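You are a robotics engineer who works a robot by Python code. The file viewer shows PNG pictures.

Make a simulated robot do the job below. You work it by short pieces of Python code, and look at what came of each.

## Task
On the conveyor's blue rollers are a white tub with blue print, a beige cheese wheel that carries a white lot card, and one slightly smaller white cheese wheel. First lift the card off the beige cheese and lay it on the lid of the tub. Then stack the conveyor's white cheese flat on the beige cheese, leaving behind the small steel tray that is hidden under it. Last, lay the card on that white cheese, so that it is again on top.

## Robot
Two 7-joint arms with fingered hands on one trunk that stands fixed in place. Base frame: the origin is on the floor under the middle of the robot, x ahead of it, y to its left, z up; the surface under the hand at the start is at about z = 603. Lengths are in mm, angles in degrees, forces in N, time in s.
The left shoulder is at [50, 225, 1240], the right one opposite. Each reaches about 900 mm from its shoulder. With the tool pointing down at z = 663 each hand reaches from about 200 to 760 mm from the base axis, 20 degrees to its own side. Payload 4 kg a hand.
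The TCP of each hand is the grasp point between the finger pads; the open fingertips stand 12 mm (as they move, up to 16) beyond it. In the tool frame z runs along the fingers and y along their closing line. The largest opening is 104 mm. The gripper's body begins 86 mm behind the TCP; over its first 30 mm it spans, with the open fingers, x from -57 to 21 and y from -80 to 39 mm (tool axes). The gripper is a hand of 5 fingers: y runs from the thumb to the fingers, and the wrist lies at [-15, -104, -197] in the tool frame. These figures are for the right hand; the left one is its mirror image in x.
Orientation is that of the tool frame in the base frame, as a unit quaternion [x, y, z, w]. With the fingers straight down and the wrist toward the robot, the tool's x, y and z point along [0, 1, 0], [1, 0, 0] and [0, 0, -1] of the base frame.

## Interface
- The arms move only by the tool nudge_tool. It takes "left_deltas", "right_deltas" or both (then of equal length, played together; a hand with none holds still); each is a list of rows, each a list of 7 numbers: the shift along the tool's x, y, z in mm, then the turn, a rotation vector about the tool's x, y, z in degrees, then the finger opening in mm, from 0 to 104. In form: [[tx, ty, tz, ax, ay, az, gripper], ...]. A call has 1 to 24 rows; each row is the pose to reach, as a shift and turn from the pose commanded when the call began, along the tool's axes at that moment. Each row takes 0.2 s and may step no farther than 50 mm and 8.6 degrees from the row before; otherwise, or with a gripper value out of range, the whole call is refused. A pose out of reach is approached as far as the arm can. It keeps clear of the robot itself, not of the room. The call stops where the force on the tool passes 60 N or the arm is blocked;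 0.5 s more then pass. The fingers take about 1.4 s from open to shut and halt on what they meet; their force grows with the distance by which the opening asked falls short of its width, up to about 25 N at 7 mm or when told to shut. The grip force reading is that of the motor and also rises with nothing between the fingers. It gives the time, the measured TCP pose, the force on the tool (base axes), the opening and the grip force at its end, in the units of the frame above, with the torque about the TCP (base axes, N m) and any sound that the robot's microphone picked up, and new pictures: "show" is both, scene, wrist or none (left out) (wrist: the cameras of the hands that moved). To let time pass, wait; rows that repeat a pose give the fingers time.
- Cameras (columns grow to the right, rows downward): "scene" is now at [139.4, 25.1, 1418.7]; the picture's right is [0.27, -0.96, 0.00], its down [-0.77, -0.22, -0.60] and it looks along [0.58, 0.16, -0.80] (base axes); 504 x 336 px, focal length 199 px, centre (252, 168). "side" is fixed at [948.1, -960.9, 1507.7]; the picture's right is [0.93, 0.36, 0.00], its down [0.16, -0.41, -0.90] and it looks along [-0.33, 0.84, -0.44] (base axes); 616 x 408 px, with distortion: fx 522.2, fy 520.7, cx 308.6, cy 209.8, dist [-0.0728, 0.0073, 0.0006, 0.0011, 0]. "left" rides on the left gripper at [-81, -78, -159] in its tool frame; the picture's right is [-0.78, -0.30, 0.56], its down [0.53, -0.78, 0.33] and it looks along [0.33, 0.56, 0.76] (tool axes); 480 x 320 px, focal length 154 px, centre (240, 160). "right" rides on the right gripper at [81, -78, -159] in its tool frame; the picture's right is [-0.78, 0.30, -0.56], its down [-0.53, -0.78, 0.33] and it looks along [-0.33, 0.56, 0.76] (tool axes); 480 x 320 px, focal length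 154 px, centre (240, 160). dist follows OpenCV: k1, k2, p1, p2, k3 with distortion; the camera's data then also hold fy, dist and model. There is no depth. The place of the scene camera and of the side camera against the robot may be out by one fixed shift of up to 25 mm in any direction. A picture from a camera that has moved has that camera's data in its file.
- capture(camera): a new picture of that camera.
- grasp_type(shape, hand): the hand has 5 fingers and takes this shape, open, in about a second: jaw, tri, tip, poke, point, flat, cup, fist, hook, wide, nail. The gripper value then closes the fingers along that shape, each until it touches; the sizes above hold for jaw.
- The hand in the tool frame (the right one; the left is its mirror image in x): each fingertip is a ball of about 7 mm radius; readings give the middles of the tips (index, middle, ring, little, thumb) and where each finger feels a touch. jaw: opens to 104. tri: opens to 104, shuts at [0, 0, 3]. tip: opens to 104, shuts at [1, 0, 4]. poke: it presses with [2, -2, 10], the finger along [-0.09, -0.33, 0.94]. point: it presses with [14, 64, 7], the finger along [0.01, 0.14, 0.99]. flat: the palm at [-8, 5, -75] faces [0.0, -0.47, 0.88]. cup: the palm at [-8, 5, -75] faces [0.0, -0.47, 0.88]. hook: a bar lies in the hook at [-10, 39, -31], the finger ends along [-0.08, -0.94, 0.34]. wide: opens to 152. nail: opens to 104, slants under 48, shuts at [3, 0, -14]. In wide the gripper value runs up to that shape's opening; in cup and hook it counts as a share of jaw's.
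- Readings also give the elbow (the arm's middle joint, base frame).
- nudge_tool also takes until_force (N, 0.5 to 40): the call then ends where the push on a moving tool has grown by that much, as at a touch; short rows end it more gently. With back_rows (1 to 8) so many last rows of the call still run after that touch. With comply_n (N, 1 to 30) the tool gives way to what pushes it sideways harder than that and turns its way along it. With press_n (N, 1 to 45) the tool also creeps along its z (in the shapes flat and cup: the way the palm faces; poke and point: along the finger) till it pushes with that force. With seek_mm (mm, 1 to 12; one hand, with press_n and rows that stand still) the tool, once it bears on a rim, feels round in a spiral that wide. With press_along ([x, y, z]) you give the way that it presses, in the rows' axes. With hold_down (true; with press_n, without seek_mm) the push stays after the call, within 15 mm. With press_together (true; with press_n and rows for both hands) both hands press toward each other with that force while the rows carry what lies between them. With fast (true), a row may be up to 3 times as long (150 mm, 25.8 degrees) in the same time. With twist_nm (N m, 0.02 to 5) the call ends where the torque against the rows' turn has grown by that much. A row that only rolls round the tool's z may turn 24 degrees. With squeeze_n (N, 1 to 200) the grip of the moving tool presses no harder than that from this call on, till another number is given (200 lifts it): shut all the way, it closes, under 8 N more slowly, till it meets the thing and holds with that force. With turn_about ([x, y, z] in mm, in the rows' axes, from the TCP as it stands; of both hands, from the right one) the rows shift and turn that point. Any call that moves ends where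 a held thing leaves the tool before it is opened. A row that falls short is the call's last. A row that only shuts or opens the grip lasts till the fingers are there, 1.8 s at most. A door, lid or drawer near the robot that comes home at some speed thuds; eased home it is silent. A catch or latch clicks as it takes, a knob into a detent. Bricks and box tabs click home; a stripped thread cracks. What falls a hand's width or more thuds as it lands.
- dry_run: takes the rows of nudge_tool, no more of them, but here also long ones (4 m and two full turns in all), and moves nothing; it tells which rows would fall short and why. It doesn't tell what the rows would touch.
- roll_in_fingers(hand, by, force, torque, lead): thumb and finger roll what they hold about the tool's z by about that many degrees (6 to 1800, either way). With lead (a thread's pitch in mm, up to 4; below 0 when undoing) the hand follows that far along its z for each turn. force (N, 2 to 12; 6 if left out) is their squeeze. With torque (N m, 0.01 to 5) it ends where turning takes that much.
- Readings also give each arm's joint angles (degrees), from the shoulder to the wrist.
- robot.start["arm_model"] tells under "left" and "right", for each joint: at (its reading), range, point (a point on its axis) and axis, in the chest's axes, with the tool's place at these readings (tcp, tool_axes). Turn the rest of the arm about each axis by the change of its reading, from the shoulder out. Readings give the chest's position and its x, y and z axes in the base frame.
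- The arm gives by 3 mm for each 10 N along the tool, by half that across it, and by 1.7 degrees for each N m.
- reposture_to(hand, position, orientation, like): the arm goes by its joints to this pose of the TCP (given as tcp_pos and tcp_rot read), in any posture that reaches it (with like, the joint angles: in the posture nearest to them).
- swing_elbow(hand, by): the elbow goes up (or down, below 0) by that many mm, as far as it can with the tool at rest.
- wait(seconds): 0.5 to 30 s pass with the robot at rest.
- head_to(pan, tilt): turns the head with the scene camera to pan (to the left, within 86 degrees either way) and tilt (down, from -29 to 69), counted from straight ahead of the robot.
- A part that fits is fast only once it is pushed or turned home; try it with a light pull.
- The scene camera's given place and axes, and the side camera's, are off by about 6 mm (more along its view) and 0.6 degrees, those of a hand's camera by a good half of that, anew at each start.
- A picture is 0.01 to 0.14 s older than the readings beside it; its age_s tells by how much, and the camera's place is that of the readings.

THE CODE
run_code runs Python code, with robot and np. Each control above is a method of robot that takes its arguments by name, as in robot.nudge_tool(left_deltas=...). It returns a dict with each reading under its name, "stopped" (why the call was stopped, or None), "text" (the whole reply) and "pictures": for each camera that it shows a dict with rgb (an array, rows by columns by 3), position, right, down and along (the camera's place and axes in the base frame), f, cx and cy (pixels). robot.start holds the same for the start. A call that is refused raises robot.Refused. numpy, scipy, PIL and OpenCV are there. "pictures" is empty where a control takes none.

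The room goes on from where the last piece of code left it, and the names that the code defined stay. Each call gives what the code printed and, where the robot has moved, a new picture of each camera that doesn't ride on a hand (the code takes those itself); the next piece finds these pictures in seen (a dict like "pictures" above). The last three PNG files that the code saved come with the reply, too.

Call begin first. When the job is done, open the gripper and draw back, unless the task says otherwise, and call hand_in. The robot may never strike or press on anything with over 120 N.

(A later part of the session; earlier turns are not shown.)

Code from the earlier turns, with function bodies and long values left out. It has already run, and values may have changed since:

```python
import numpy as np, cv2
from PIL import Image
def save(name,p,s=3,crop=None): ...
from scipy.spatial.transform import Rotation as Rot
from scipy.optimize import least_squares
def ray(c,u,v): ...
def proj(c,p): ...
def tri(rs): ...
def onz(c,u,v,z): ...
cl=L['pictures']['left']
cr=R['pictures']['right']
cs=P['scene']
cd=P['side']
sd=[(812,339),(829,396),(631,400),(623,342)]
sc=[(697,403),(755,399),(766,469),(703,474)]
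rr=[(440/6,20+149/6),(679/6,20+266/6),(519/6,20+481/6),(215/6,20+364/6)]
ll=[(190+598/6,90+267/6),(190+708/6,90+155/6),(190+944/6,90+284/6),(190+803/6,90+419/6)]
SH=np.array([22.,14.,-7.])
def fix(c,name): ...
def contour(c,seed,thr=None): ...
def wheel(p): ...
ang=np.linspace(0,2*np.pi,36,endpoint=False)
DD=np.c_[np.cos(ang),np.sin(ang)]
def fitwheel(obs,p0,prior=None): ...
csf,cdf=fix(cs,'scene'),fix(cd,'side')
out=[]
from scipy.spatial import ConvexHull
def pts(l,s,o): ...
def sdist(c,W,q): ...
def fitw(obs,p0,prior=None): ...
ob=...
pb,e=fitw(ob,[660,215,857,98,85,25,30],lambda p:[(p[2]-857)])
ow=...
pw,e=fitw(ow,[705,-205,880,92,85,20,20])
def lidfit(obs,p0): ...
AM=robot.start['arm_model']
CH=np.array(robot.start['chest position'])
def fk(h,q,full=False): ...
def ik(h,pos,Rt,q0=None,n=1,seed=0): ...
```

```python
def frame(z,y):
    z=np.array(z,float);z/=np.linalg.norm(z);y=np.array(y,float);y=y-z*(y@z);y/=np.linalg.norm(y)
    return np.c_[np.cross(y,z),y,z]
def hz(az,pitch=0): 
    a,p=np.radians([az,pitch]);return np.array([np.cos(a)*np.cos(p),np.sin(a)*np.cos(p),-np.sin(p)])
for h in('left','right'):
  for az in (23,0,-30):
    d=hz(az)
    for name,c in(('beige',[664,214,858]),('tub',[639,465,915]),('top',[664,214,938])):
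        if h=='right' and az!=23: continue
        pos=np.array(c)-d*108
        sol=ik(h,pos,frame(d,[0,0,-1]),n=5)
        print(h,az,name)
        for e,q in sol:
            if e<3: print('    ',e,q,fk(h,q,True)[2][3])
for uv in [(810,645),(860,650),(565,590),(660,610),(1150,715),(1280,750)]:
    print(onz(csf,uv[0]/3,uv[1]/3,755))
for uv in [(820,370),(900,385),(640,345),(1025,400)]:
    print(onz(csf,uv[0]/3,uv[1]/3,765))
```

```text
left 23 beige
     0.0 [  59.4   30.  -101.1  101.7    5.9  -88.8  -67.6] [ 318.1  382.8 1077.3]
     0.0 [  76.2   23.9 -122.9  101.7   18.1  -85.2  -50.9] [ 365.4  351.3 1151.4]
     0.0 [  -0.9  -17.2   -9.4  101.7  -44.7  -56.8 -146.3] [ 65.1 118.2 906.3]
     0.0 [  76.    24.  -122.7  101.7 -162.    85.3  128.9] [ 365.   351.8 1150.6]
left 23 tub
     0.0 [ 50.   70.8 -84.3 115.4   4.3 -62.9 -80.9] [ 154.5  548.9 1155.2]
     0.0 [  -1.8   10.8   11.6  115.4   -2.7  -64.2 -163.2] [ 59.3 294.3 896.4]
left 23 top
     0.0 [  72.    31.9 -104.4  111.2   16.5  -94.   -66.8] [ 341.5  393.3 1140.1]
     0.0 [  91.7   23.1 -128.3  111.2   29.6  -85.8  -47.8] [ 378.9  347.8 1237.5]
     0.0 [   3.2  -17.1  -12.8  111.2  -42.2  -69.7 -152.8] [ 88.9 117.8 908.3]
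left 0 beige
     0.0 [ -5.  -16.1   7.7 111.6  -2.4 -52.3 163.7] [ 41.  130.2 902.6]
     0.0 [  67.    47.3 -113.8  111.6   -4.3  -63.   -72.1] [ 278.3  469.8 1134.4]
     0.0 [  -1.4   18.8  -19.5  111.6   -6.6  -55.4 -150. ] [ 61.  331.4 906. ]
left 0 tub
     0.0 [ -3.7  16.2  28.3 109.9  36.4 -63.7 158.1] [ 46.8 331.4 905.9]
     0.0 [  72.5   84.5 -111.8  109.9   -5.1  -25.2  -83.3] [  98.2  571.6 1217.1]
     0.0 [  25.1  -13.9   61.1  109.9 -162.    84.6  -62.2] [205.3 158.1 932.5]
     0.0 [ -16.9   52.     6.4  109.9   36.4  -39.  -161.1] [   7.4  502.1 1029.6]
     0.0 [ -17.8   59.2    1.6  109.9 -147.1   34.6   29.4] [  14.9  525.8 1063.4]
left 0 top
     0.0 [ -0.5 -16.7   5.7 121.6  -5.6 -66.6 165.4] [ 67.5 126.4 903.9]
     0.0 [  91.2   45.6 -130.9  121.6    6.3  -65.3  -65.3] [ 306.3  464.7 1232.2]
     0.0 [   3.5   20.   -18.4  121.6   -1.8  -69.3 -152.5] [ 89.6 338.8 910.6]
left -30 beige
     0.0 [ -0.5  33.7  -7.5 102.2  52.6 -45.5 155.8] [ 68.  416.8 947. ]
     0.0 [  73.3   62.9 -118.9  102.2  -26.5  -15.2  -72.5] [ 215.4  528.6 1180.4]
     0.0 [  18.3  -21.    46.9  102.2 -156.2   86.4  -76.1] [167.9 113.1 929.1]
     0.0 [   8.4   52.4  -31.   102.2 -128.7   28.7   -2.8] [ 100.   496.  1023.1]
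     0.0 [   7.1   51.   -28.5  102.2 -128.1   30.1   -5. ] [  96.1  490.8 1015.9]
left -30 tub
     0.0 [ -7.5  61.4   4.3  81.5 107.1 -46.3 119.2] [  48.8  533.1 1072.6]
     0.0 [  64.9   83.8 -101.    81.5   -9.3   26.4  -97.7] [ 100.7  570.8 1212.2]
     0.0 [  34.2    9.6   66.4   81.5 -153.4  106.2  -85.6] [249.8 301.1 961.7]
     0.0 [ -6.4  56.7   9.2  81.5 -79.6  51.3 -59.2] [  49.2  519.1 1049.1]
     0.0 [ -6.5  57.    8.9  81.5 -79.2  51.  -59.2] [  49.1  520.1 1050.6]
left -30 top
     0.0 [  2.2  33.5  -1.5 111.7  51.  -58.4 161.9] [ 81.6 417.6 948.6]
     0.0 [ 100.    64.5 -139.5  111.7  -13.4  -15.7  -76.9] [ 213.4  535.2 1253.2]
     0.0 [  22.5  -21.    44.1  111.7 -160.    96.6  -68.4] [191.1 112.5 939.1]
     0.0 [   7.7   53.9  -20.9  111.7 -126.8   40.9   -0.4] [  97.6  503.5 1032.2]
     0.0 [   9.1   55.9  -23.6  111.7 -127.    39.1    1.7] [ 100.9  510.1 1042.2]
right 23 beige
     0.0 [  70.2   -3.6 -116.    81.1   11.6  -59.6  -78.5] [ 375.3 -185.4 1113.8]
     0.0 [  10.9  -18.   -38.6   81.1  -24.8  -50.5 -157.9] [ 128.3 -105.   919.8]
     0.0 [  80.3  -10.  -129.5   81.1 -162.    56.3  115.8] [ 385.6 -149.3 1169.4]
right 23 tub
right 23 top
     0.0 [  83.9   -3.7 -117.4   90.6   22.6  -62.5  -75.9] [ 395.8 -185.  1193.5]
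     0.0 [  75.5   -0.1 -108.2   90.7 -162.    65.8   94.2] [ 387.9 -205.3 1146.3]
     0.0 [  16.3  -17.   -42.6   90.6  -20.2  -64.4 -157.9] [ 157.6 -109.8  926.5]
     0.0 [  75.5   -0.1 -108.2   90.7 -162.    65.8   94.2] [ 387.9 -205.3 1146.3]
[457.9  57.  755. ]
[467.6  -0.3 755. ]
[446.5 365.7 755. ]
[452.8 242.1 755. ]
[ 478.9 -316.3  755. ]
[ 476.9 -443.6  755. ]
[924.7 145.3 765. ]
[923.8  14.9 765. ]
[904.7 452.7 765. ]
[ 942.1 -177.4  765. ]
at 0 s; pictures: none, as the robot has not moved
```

```python
S=dict(robot.start);GR={'left':104,'right':104}
def upd(r):
    for k,v in r.items():
        if k not in('pictures','text'): S[k]=v
    return r
def pose(h): return np.array(S[h+'_tcp_pos'],float),Rot.from_quat(S[h+'_tcp_rot']).as_matrix()
def tips(h):
    p,Rm=pose(h);return p+np.array(S[h+'_fingertips'])@Rm.T
def rep(r,hs=('left',),q=False):
    print('t',r.get('t'),'stopped:',r['stopped'])
    for h in hs:
        print(' ',h,'pos',S[h+'_tcp_pos'],'F',S[h+'_wrist_force'],'M',S[h+'_moment'],'open',S[h+'_opening'],'gf',S[h+'_grasp_force'], ('q '+str(S[h+'_joint angles'])) if q else '')
    for k in r:
        if 'touch' in k or 'sound' in k or 'feel' in k or 'heard' in k: print('  ',k,r[k])
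def mkrows(h,pos=None,Rm=None,grip=None,step=30,astep=6,n=None,base=None):
    p0,R0=base if base is not None else pose(h)
    pos=p0 if pos is None else np.array(pos,float);Rm=R0 if Rm is None else Rm
    d=R0.T@(pos-p0);w=np.degrees(Rot.from_matrix(R0.T@Rm).as_rotvec())
    if n is None: n=int(max(1,np.ceil(np.linalg.norm(d)/step),np.ceil(np.linalg.norm(w)/astep)))
    g=GR[h] if grip is None else grip
    return [[*map(float,d*k/n),*map(float,w*k/n),float(g)] for k in range(1,n+1)]
def go(h,pos=None,Rm=None,grip=None,step=30,astep=6,hold=0,show=None,quiet=False,**kw):
    p0,R0=pose(h)
    pos=p0 if pos is None else np.array(pos,float);Rm=R0 if Rm is None else Rm
    if grip is not None: GR[h]=grip
    while True:
        rows=mkrows(h,pos,Rm,None,step,astep);last=len(rows)+hold<=24
        rows=rows+[rows[-1]]*hold if last else rows[:min(22,len(rows)-1)]
        a={h+'_deltas':rows};a.update(kw)
        if show and last: a['show']=show
        r=upd(robot.nudge_tool(**a))
        if last or r['stopped']: break
    if not quiet: rep(r,(h,))
    return r
def cap(n): return robot.capture(camera=n)['pictures'][n]
def dry(h,pos,Rm):
    r=robot.dry_run(**{h+'_deltas':mkrows(h,pos,Rm,n=10)});print(r['text'])
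D23=hz(23);DN=np.array([0,0,-1.])
Rdown=frame(DN,D23)
dry('left',[640,330,1010],Rdown)
r=go('left',[640,330,1010],Rdown,show='wrist');print(r['text'])
c1=r['pictures']['left'];save('a.png',c1,3)
```

```text
every row is in reach
left fingertips at the last pose, as now bent (base frame): [[696.0, 347.0, 1008.0], [690.0, 363.0, 1007.0], [685.0, 379.0, 1011.0], [676.0, 392.0, 1030.0], [586.0, 307.0, 1009.0]]
t 1.9 stopped: None
  left pos [641.3, 330.1, 1011.8] F [0.8, 0.1, 0.1] M [-0.02, -0.05, -0.01] open 103.9 gf 0.0 
t: 1.9
left_tcp_pos: [641.3, 330.1, 1011.8]
left_tcp_rot: [0.552, 0.834, -0.004, 0.0]
left_wrist_force: [0.8, 0.1, 0.1]
left_moment: [-0.02, -0.05, -0.01]
left_opening: 103.9
left_grasp_force: 0.0
left_shape: jaw
left_fingertips: [[-5.3, 57.8, 3.0], [11.3, 59.7, 3.9], [28.0, 59.7, -0.1], [43.1, 56.8, -18.9], [0.3, -59.5, 1.6]]
left_joint angles: [56.7, 46.1, -46.1, 93.0, 37.2, -86.8, 53.3]
left_elbow: [267.0, 468.2, 1113.9]
right_tcp_pos: [548.5, -157.8, 1104.1]
right_tcp_rot: [0.657, 0.754, 0.002, 0.001]
right_wrist_force: [-0.6, -0.6, -0.6]
right_moment: [-0.02, -0.02, 0.0]
right_opening: 103.7
right_grasp_force: 0.0
right_shape: jaw
right_fingertips: [[6.2, 58.3, 3.5], [-11.1, 59.5, 4.1], [-28.1, 58.8, -0.2], [-43.0, 56.8, -18.8], [-0.5, -58.7, 2.8]]
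right_joint angles: [70.9, 43.2, -55.3, 114.1, 54.7, -92.5, 50.2]
right_elbow: [307.5, -454.8, 1166.5]
left joints allow a turn about the tool's z of: [140.0, -120.0]
chest position: [0.4, 0.0, 1239.9]
chest axes: [[1.0, 0.0001, 0.0002], [-0.0001, 1.0, 0.0], [-0.0002, 0.0, 1.0]]
head pan, tilt: [15.7, 52.9]
at 2 s; pictures: scene, side, a.png
```

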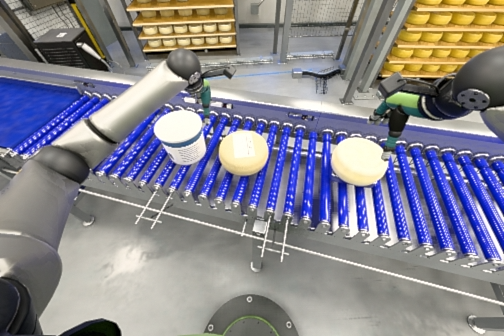

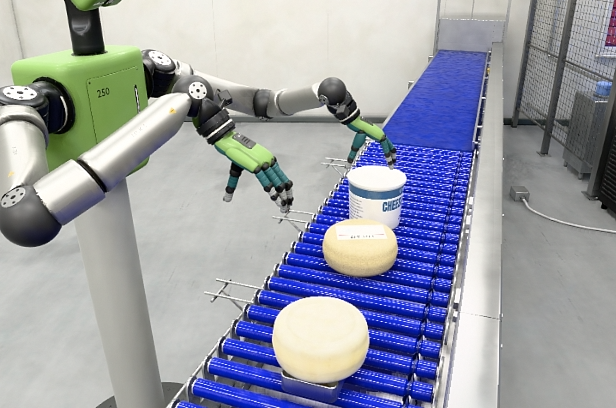

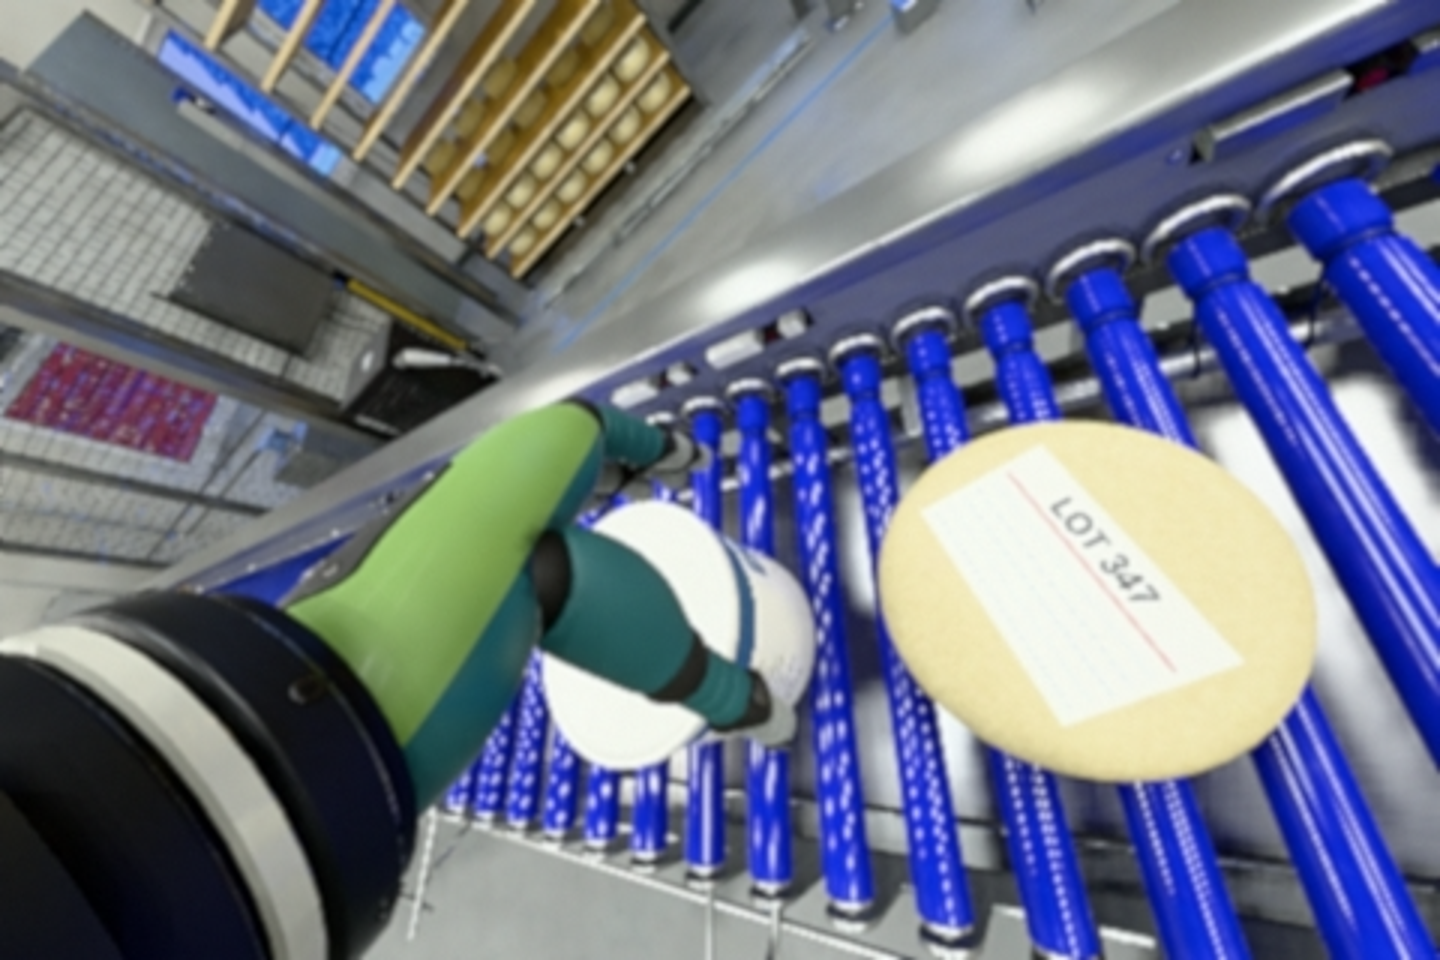

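```python
l1=[(920,511),(1041,444),(1245,660),(1065,727)]
for i in range(4):
    print(tri([ray(c1,l1[i][0]/3,l1[i][1]/3),ray(cr,*rr[i]),ray(cl,*ll[i])]),onz(c1,l1[i][0]/3,l1[i][1]/3,860))
r=go('left',[640,570,1000],Rdown,show='wrist')
c2=r['pictures']['left'];save('a.png',c2,3)
```

```text
(array([706. , 276.8, 857.4]), [4.1, 4.8, 0.7]) [701.1 277.4 860. ]
(array([736.3, 205.1, 857.8]), [3.4, 4.9, 1.8]) [731.7 205.2 860. ]
(array([615.6, 153.5, 861.8]), [3.5, 4.8, 1.8]) [612.1 153.3 860. ]
(array([584.6, 224.6, 862.3]), [4.3, 6.1, 2.3]) [580.1 224.9 860. ]
t 4.2 stopped: None
  left pos [638.1, 571.3, 999.7] F [-1.0, 0.5, -0.1] M [0.04, 0.0, -0.01] open 103.9 gf 0.0
at 4 s; pictures: scene, side, a.png
```

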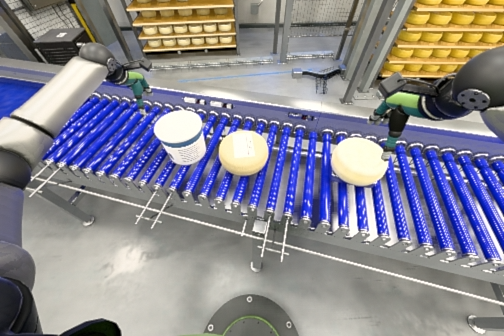

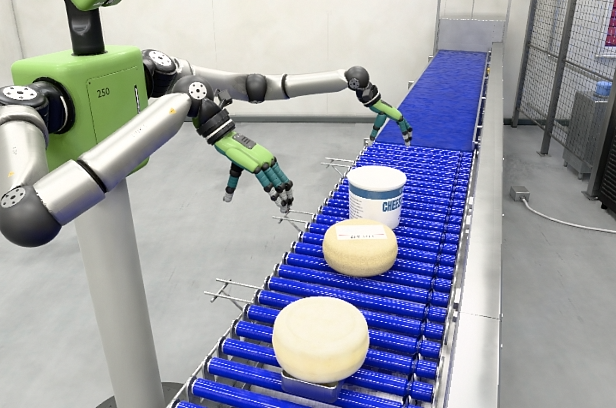

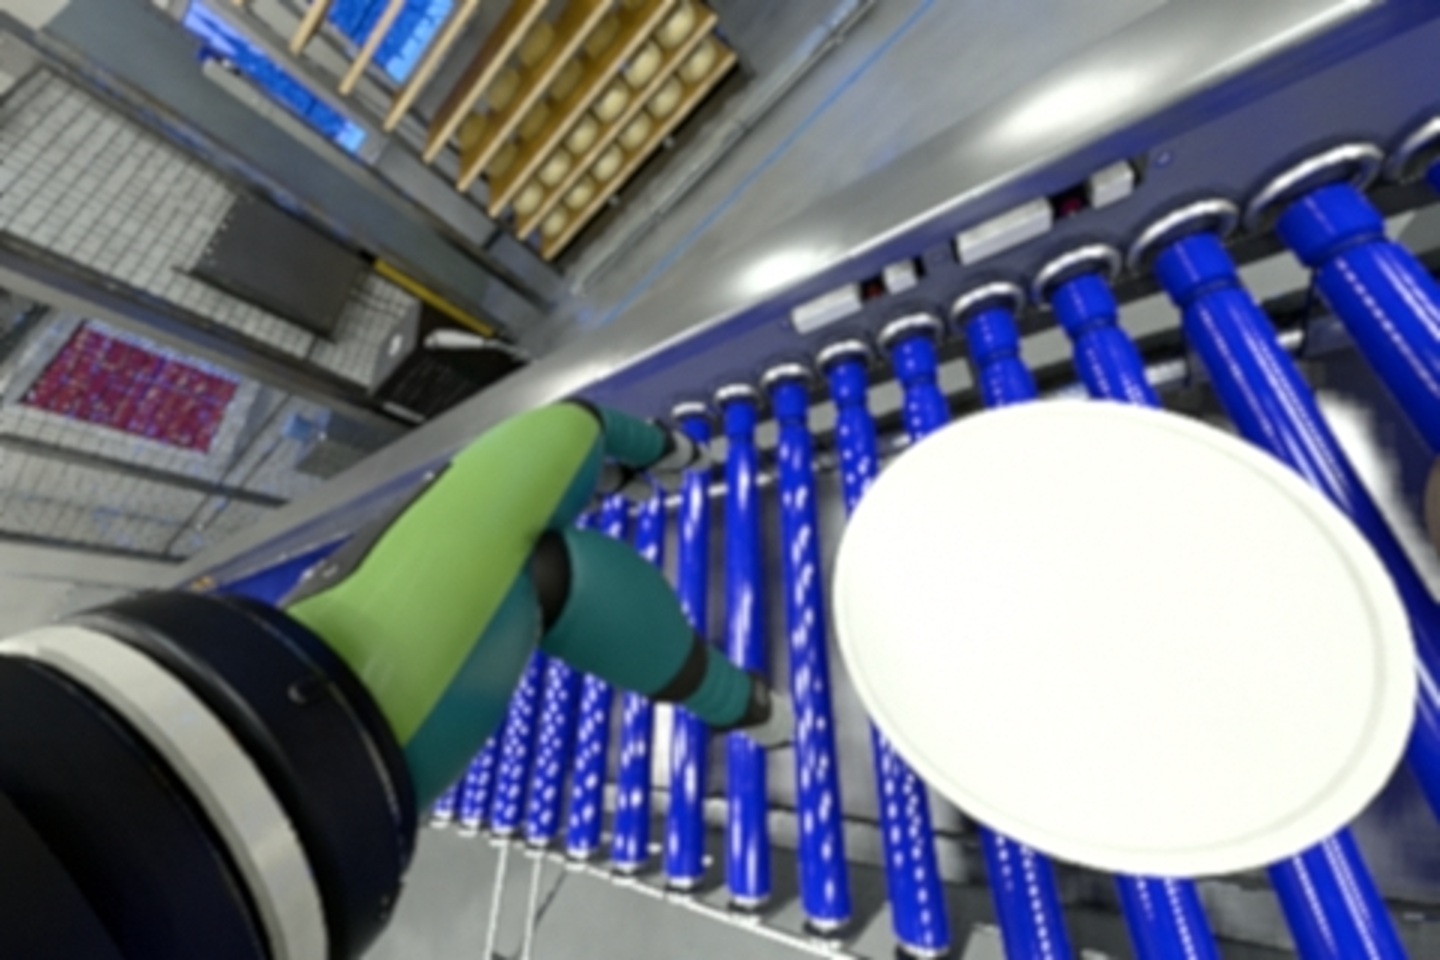

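```python
lid2=pts([(832,595),(860,505),(940,428),(1070,400),(1220,425),(1350,520),(1417,670),(1380,785),(1280,858),(1180,878),(1040,848),(900,750)],3,(0,0))
print(lidfit([(c2,lid2),(c1,pts([(650,500),(720,535),(742,640),(705,735),(625,770),(545,700)],3,(0,0))),(cl,pts([(300,335),(380,370),(425,470),(400,580),(310,665),(130,520)],6,(190,90)))],[640,465,915,85]))
q1=pts([(877,575),(905,495),(980,437),(1070,420),(1190,447),(1290,530),(1318,625),(1290,715),(1210,770),(1130,783),(1010,757),(915,680)],3,(0,0))
print(fitw([(c1,q1),ob[3]],pb,lambda p:[(p[2]-859),(p[4]-85)*.3,(p[5]-26)*.3,(p[6]-32)*.3]))
CC=np.array([658.,215.,859.])
r=go('left',[640,330,1010],Rdown,grip=24)
r=go('left',CC+D23*20+[0,0,45],Rdown,hold=2,show='wrist')
print(S['left_fingertips']);save('a.png',r['pictures']['left'],3)
```

```text
(array([631.9, 465.6, 926.1,  90.2]), np.float64(0.534015534476791))
(array([656.6, 215.7, 859.3, 101.9,  83.6,  25.8,  31.7]), np.float64(0.41509221185869005))
t 6.5 stopped: None
  left pos [639.8, 328.3, 1010.4] F [0.6, 0.2, 0.6] M [-0.03, -0.02, -0.01] open 23.1 gf 0.0 
t 8.4 stopped: None
  left pos [675.7, 222.4, 904.0] F [-0.2, 0.5, -0.3] M [-0.02, -0.01, 0.01] open 23.4 gf 0.1 
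[[-6.0, 18.5, 3.9], [11.1, 19.1, 4.5], [27.6, 20.8, -0.3], [42.4, 22.6, -11.6], [-0.1, -20.4, 2.8]]
at 8 s; pictures: scene, side, a.png
```

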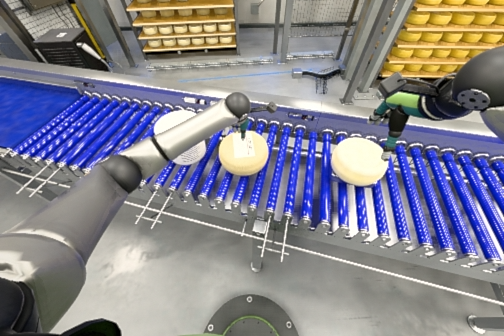

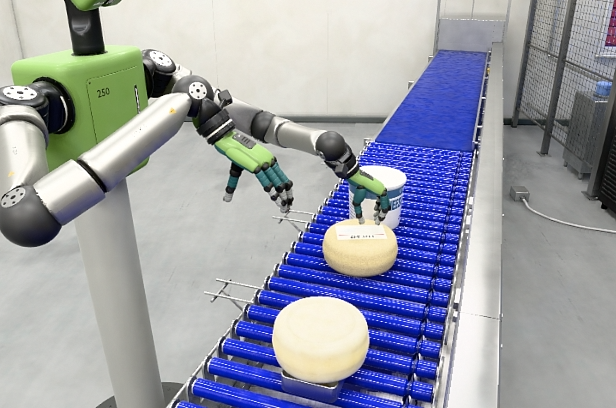

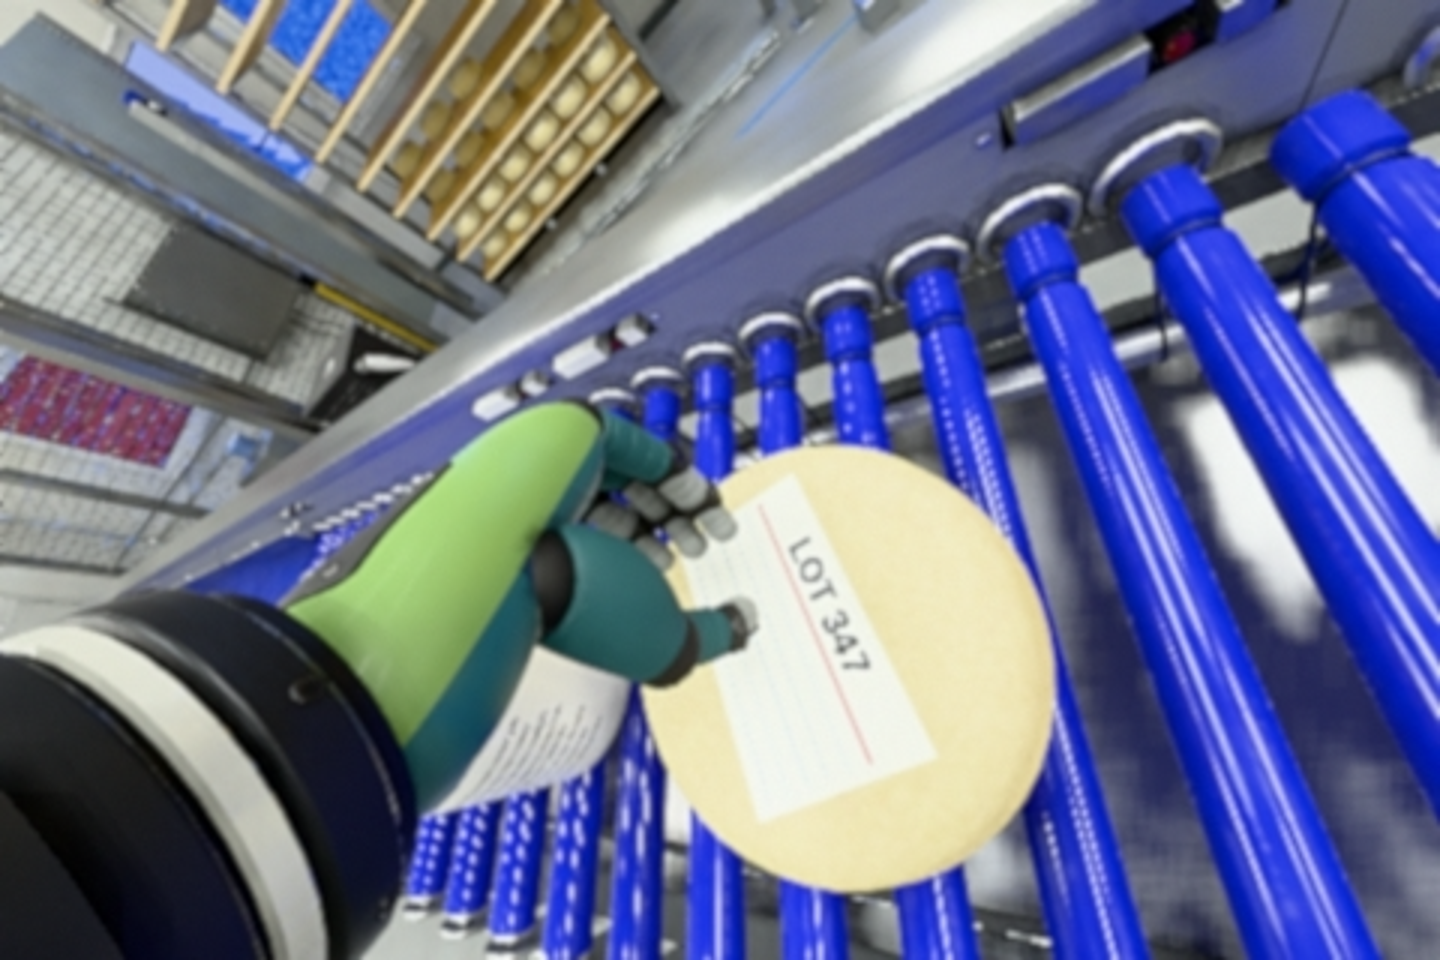

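```python
c3=r['pictures']['left']
for uv in [(795,474),(937,756),(759,824)]: print(onz(c3,uv[0]/3,uv[1]/3,860))
p,_=pose('left')
r=go('left',[p[0],p[1],880],Rdown,step=10)
r=go('left',[p[0],p[1],860],Rdown,step=1.5,until_force=2.5,show='wrist');print(r['text'])
print(tips('left'));save('a.png',r['pictures']['left'],3)
```

```text
[730.4 206.9 860. ]
[609.9 156.7 860. ]
[578.3 229.5 860. ]
t 9.3 stopped: None
  left pos [675.6, 222.2, 880.8] F [0.4, 0.7, 3.6] M [-0.04, 0.01, 0.0] open 23.4 gf 0.0 
   left_touch [[-10.1, 17.8, 11.3], None, None, None, [-4.3, -24.6, 12.2]]
t 10.4 stopped: stopped in row 3 (left hand): the force on the tool changed by as much as was asked; the commanded pose now lies on the row's line, as far along as the tool got
  left pos [675.9, 222.0, 880.9] F [-0.3, 1.0, 1.7] M [-0.05, 0.02, 0.03] open 23.5 gf 0.0 
   left_touch [[-10.4, 20.0, 12.2], None, None, None, [-2.7, -23.4, 12.3]]
t: 10.4
left_tcp_pos: [675.9, 222.0, 880.9]
left_tcp_rot: [0.552, 0.834, -0.002, -0.001]
left_wrist_force: [-0.3, 1.0, 1.7]
left_moment: [-0.05, 0.02, 0.03]
left_opening: 23.5
left_grasp_force: 0.0
left_shape: jaw
left_fingertips: [[-6.0, 18.5, 3.9], [11.1, 19.1, 4.5], [27.6, 20.8, -0.3], [42.4, 22.6, -11.6], [0.9, -18.8, 2.9]]
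left_touch: [[-10.4, 20.0, 12.2], -, -, -, [-2.7, -23.4, 12.3]]
left_joint angles: [52.2, 29.6, -55.1, 79.1, 23.4, -77.6, 62.7]
left_elbow: [304.1, 382.9, 1055.5]
right_tcp_pos: [548.6, -157.9, 1104.0]
right_tcp_rot: [0.657, 0.754, 0.002, 0.001]
right_wrist_force: [0.3, 0.3, 0.1]
right_moment: [-0.02, 0.01, -0.01]
right_opening: 103.7
right_grasp_force: 0.0
right_shape: jaw
right_fingertips: [[6.2, 58.3, 3.5], [-11.1, 59.5, 4.1], [-28.1, 58.8, -0.2], [-43.0, 56.8, -18.8], [-0.5, -58.7, 2.8]]
right_joint angles: [70.9, 43.2, -55.3, 114.1, 54.7, -92.5, 50.2]
right_elbow: [304.1, -452.0, 1163.9]
left joints allow a turn about the tool's z of: [120.0, -90.0]
chest position: [0.5, 0.0, 1239.9]
chest axes: [[1.0, 0.0, 0.0001], [0.0, 1.0, 0.0], [-0.0001, 0.0, 1.0]]
head pan, tilt: [15.7, 52.9]
stopped in row 3 (left hand): the force on the tool changed by as much as was asked; the commanded pose now lies on the row's line, as far along as the tool got
[[695.3 223.7 876.9]
 [689.1 239.7 876.3]
 [684.3 255.5 881.1]
 [680.2 269.9 892.4]
 [658.2 215.5 878.1]]
at 11 s; pictures: scene, side, a.png
```

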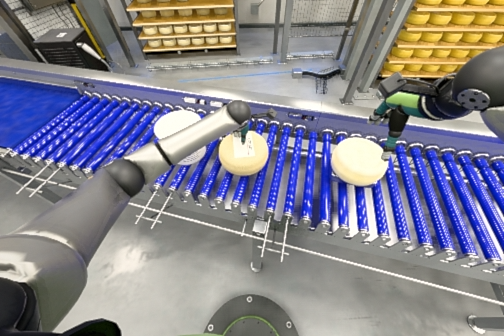

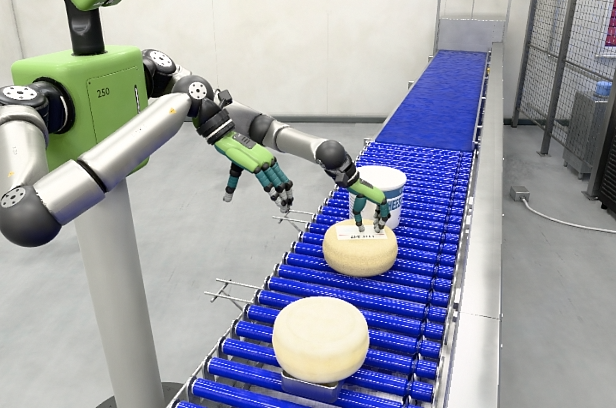

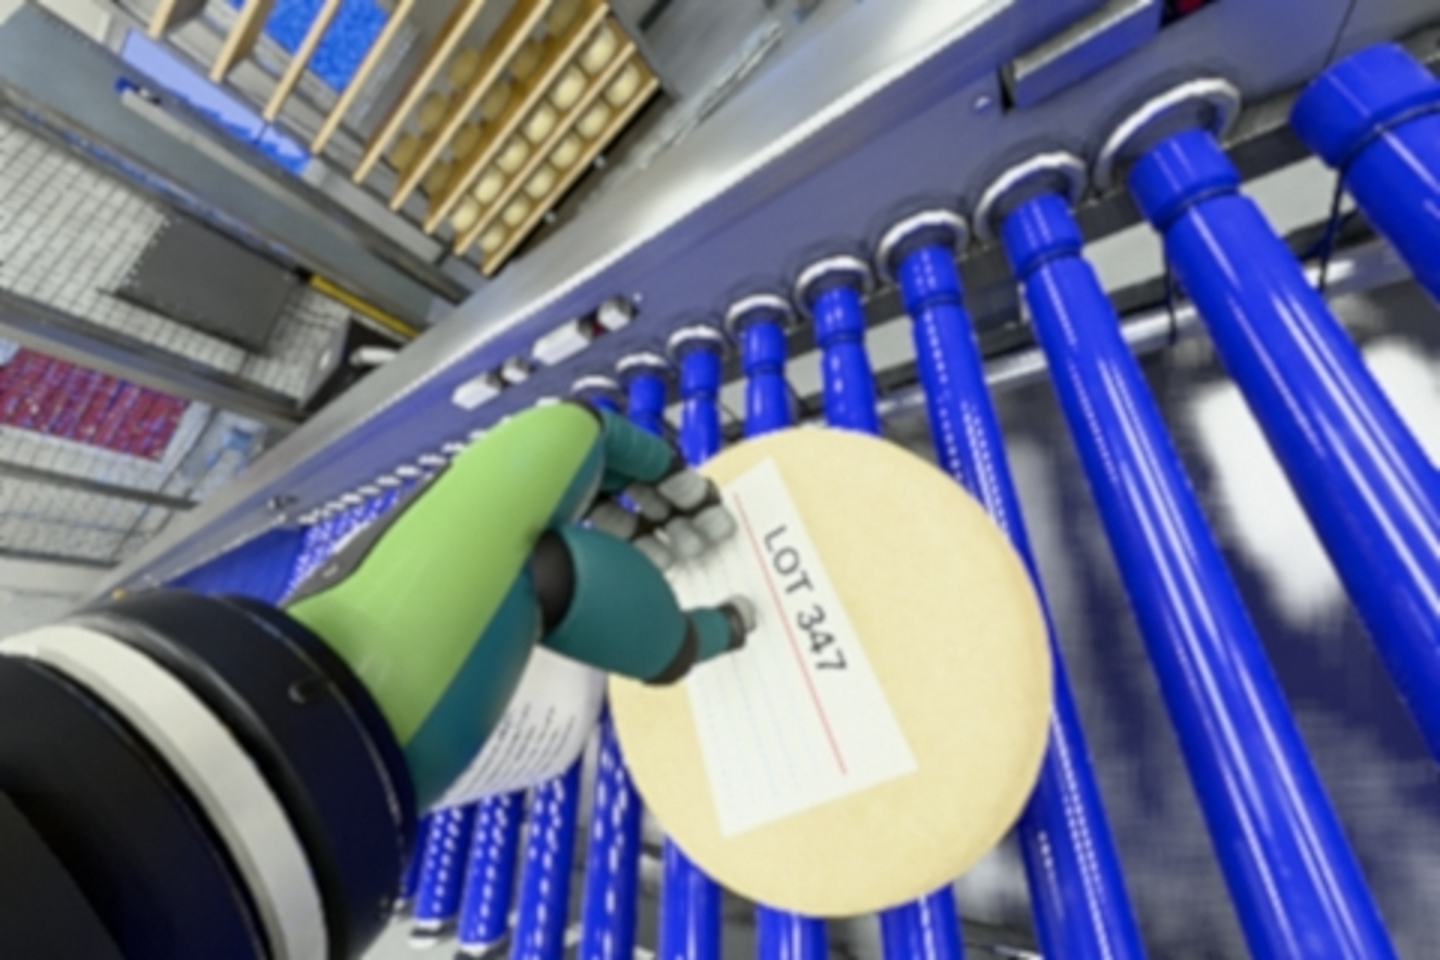

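```python
c4=r['pictures']['left'];ZB=868.7
for uv in [(772,456),(918,768),(724,839)]: print(onz(c4,uv[0]/3,uv[1]/3,ZB))
p,_=pose('left')
r=go('left',p-D23*20,Rdown,step=2.5,press_n=2.5,show='wrist')
save('a.png',r['pictures']['left'],3)
```

```text
[726.9 206.5 868.7]
[609.6 157.8 868.7]
[579.2 227.9 868.7]
t 12.8 stopped: None
  left pos [657.9, 214.9, 881.9] F [0.5, 0.6, 3.2] M [-0.04, 0.02, -0.03] open 26.0 gf 0.0 
   left_touch [None, None, None, None, [-2.7, -22.0, 11.9]]
at 13 s; pictures: scene, side, a.png
```

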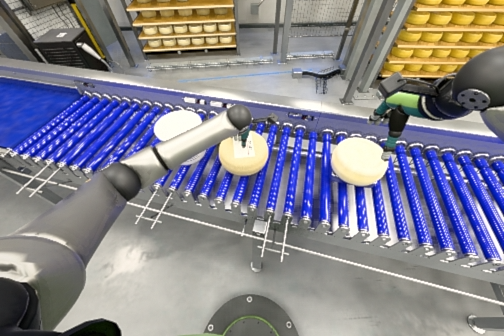

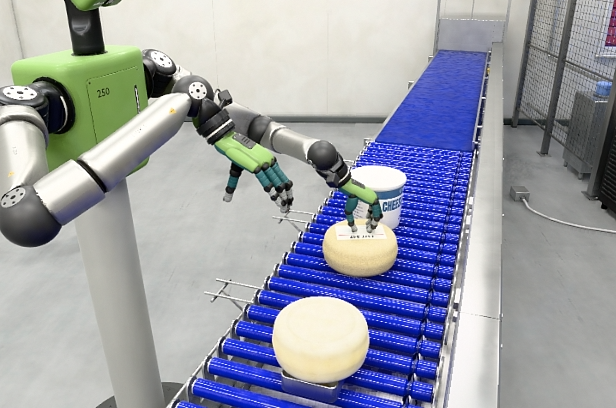

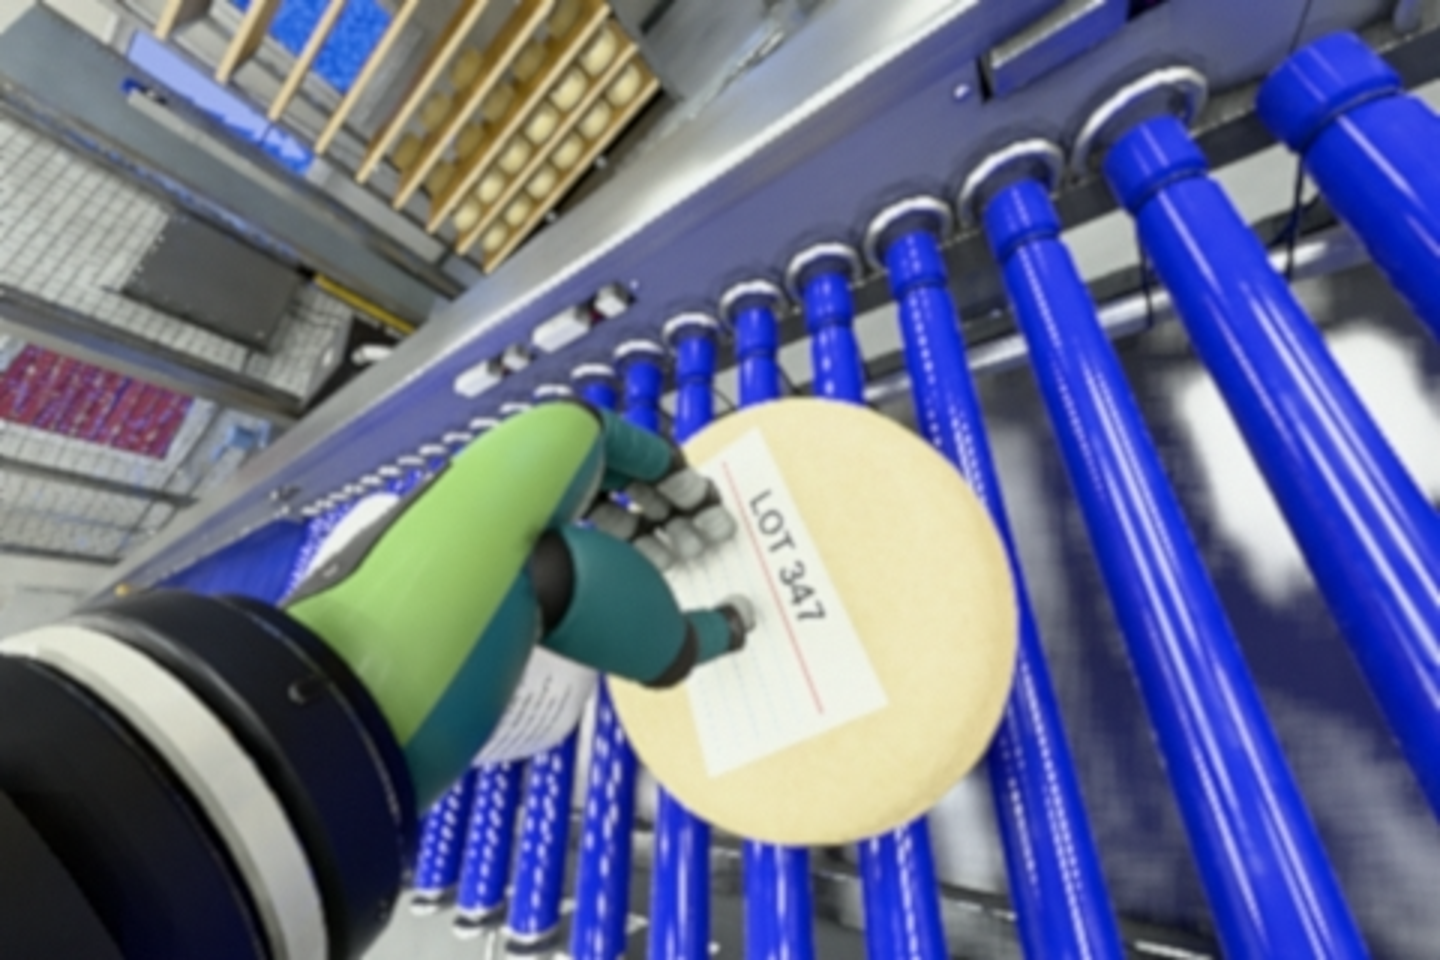

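```python
c5=r['pictures']['left']
for uv in [(757,426),(889,703),(709,777)]: print(onz(c5,uv[0]/3,uv[1]/3,ZB))
print(r['text'])
r=upd(robot.wait(seconds=1));rep(r,('left','right'))
save('a.png',c5,10,(190,135,310,265));save('b.png',seen['side'],10,(310,170,420,280))
```

```text
[729.2 206.  868.7]
[611.3 155.9 868.7]
[581.5 226.6 868.7]
t: 12.8
left_tcp_pos: [657.9, 214.9, 881.9]
left_tcp_rot: [0.551, 0.835, 0.0, 0.002]
left_wrist_force: [0.5, 0.6, 3.2]
left_moment: [-0.04, 0.02, -0.03]
left_opening: 26.0
left_grasp_force: 0.0
left_shape: jaw
left_fingertips: [[-6.2, 18.2, 2.8], [11.1, 19.1, 4.5], [27.6, 20.8, -0.3], [42.4, 22.6, -11.6], [1.2, -19.4, 1.4]]
left_touch: [-, -, -, -, [-2.7, -22.0, 11.9]]
left_joint angles: [50.3, 30.8, -55.1, 84.1, 22.2, -79.9, 64.9]
left_elbow: [293.4, 387.5, 1050.4]
right_tcp_pos: [548.7, -157.9, 1103.9]
right_tcp_rot: [0.657, 0.754, 0.002, 0.001]
right_wrist_force: [0.2, 0.4, -0.2]
right_moment: [0.0, 0.0, 0.02]
right_opening: 103.7
right_grasp_force: 0.1
right_shape: jaw
right_fingertips: [[6.2, 58.3, 3.5], [-11.1, 59.5, 4.1], [-28.1, 58.8, -0.2], [-43.0, 56.8, -18.8], [-0.5, -58.7, 2.8]]
right_joint angles: [70.9, 43.2, -55.3, 114.1, 54.7, -92.5, 50.2]
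right_elbow: [304.1, -452.0, 1163.9]
left joints allow a turn about the tool's z of: [130.0, -100.0]
chest position: [0.6, 0.0, 1239.9]
chest axes: [[1.0, 0.0, 0.0], [0.0, 1.0, 0.0], [0.0, 0.0, 1.0]]
head pan, tilt: [15.7, 52.9]
t 13.8 stopped: None
  left pos [658.0, 215.1, 882.3] F [-0.1, 0.8, 3.4] M [0.04, 0.02, -0.04] open 25.0 gf 0.0 
  right pos [548.6, -157.9, 1104.0] F [-0.4, -0.2, -0.2] M [0.0, 0.01, 0.02] open 103.7 gf 0.1 
   left_touch [[-10.2, 19.9, 12.0], None, None, None, [-4.0, -24.0, 11.8]]
at 14 s; pictures: scene, side, a.png, b.png
```

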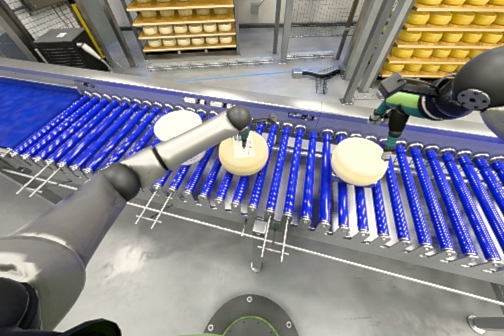

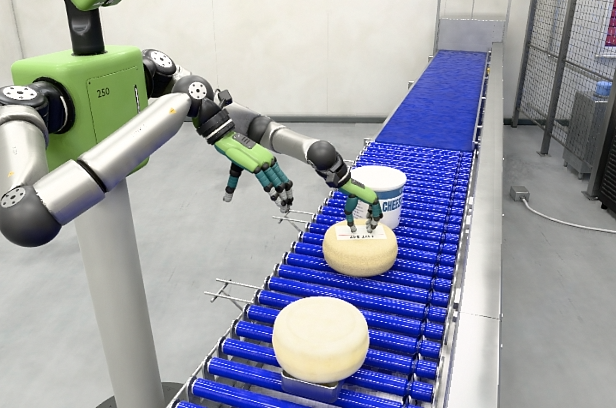

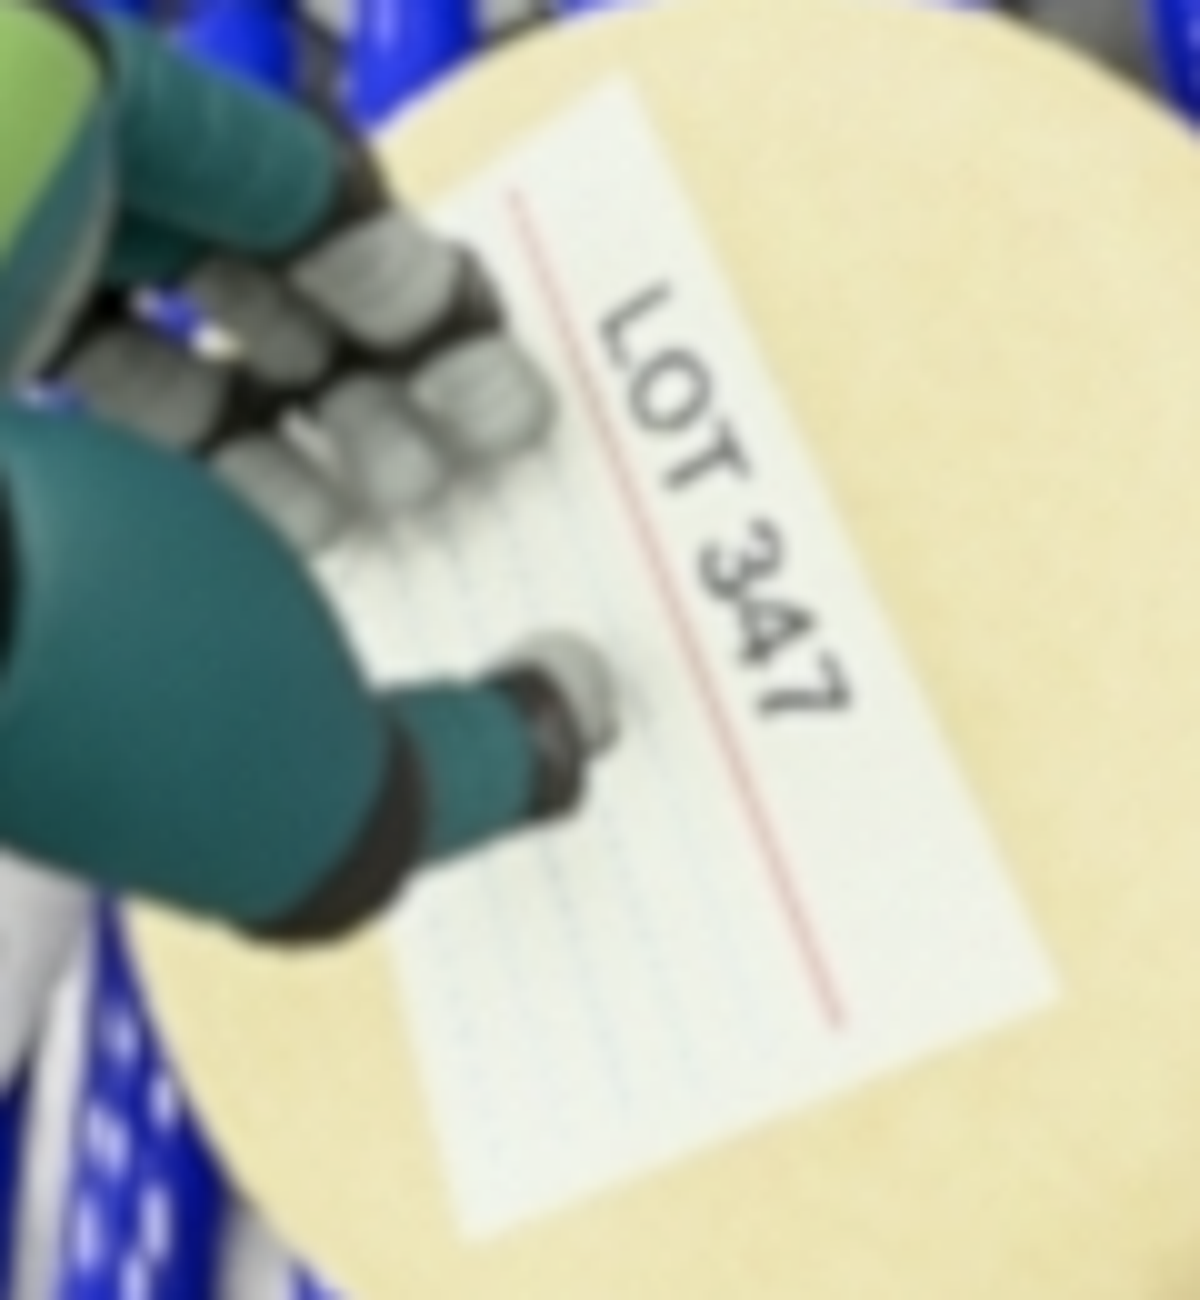

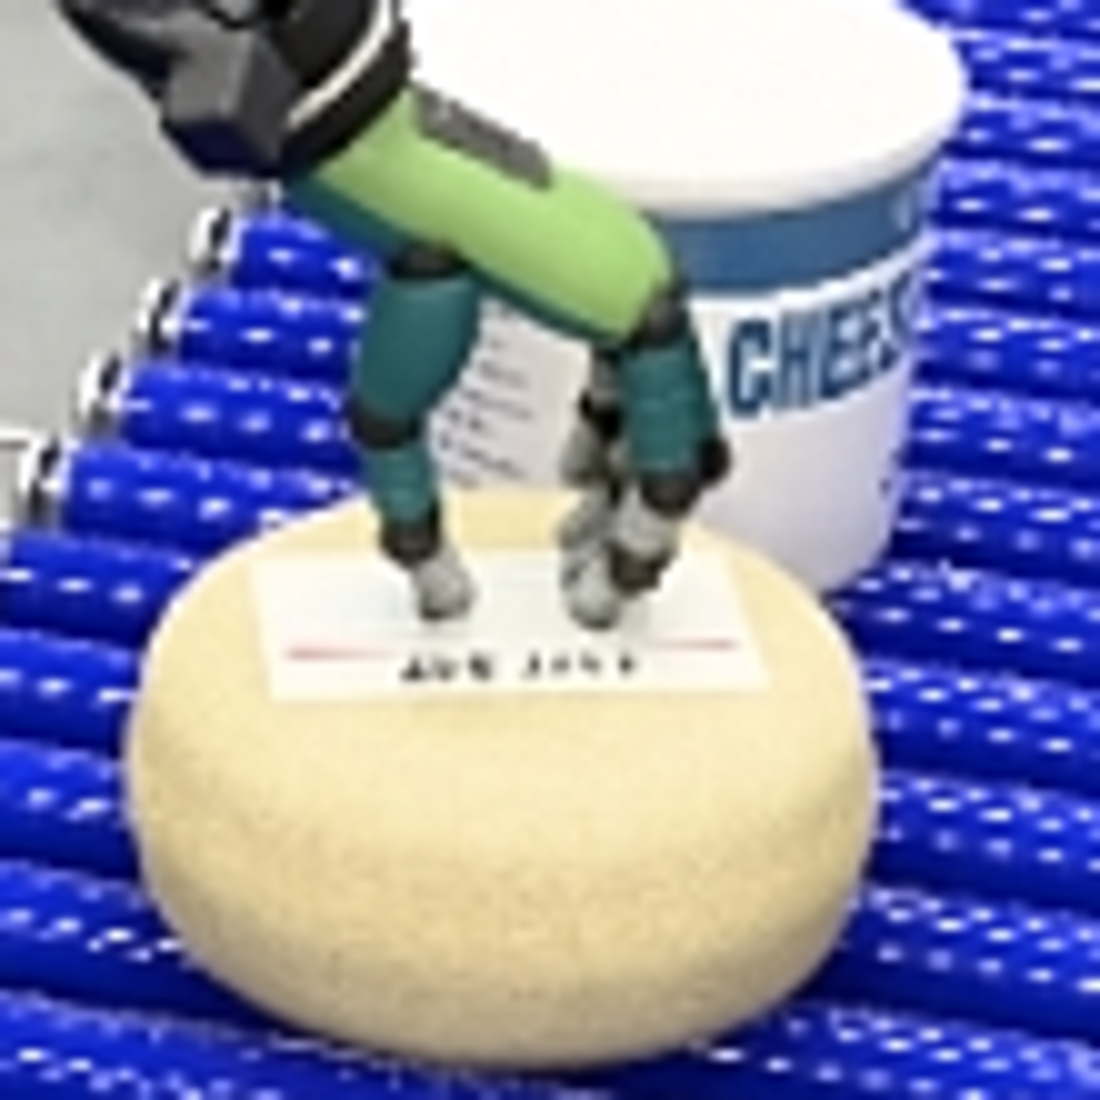

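```python
p,_=pose('left')
r=go('left',p+[0,0,40],Rdown,step=10)
r=go('left',p+[0,0,50]-D23*60,Rdown,grip=104)
r=upd(robot.grasp_type(shape='flat',hand='left'));rep(r);print(S['left_fingertips']);print(tips('left'))
save('a.png',cap('left'),3);save('b.png',cap('side'),6,(270,130,440,290))
```

```text
t 15.0 stopped: None
  left pos [657.4, 214.7, 920.3] F [0.1, 0.3, -1.0] M [-0.01, 0.0, 0.02] open 24.3 gf 0.0 
t 16.1 stopped: None
  left pos [603.8, 190.6, 932.3] F [0.0, 0.8, 0.4] M [0.0, -0.01, 0.03] open 101.5 gf 0.1 
t 17.0 stopped: None
  left pos [604.1, 190.6, 932.4] F [-0.4, 0.0, 0.2] M [-0.03, -0.01, 0.0] open 95.9 gf 0.0 
[[-11.1, 94.3, -21.0], [11.0, 101.8, -14.6], [32.0, 96.4, -21.9], [53.2, 71.6, -32.4], [-48.4, 51.9, -45.0]]
[[695.3 217.3 953.1]
 [693.5 240.6 946.6]
 [680.4 257.8 953.9]
 [649.3 267.7 964.4]
 [670.9 166.5 977.3]]
at 17 s; pictures: scene, side, a.png, b.png
```

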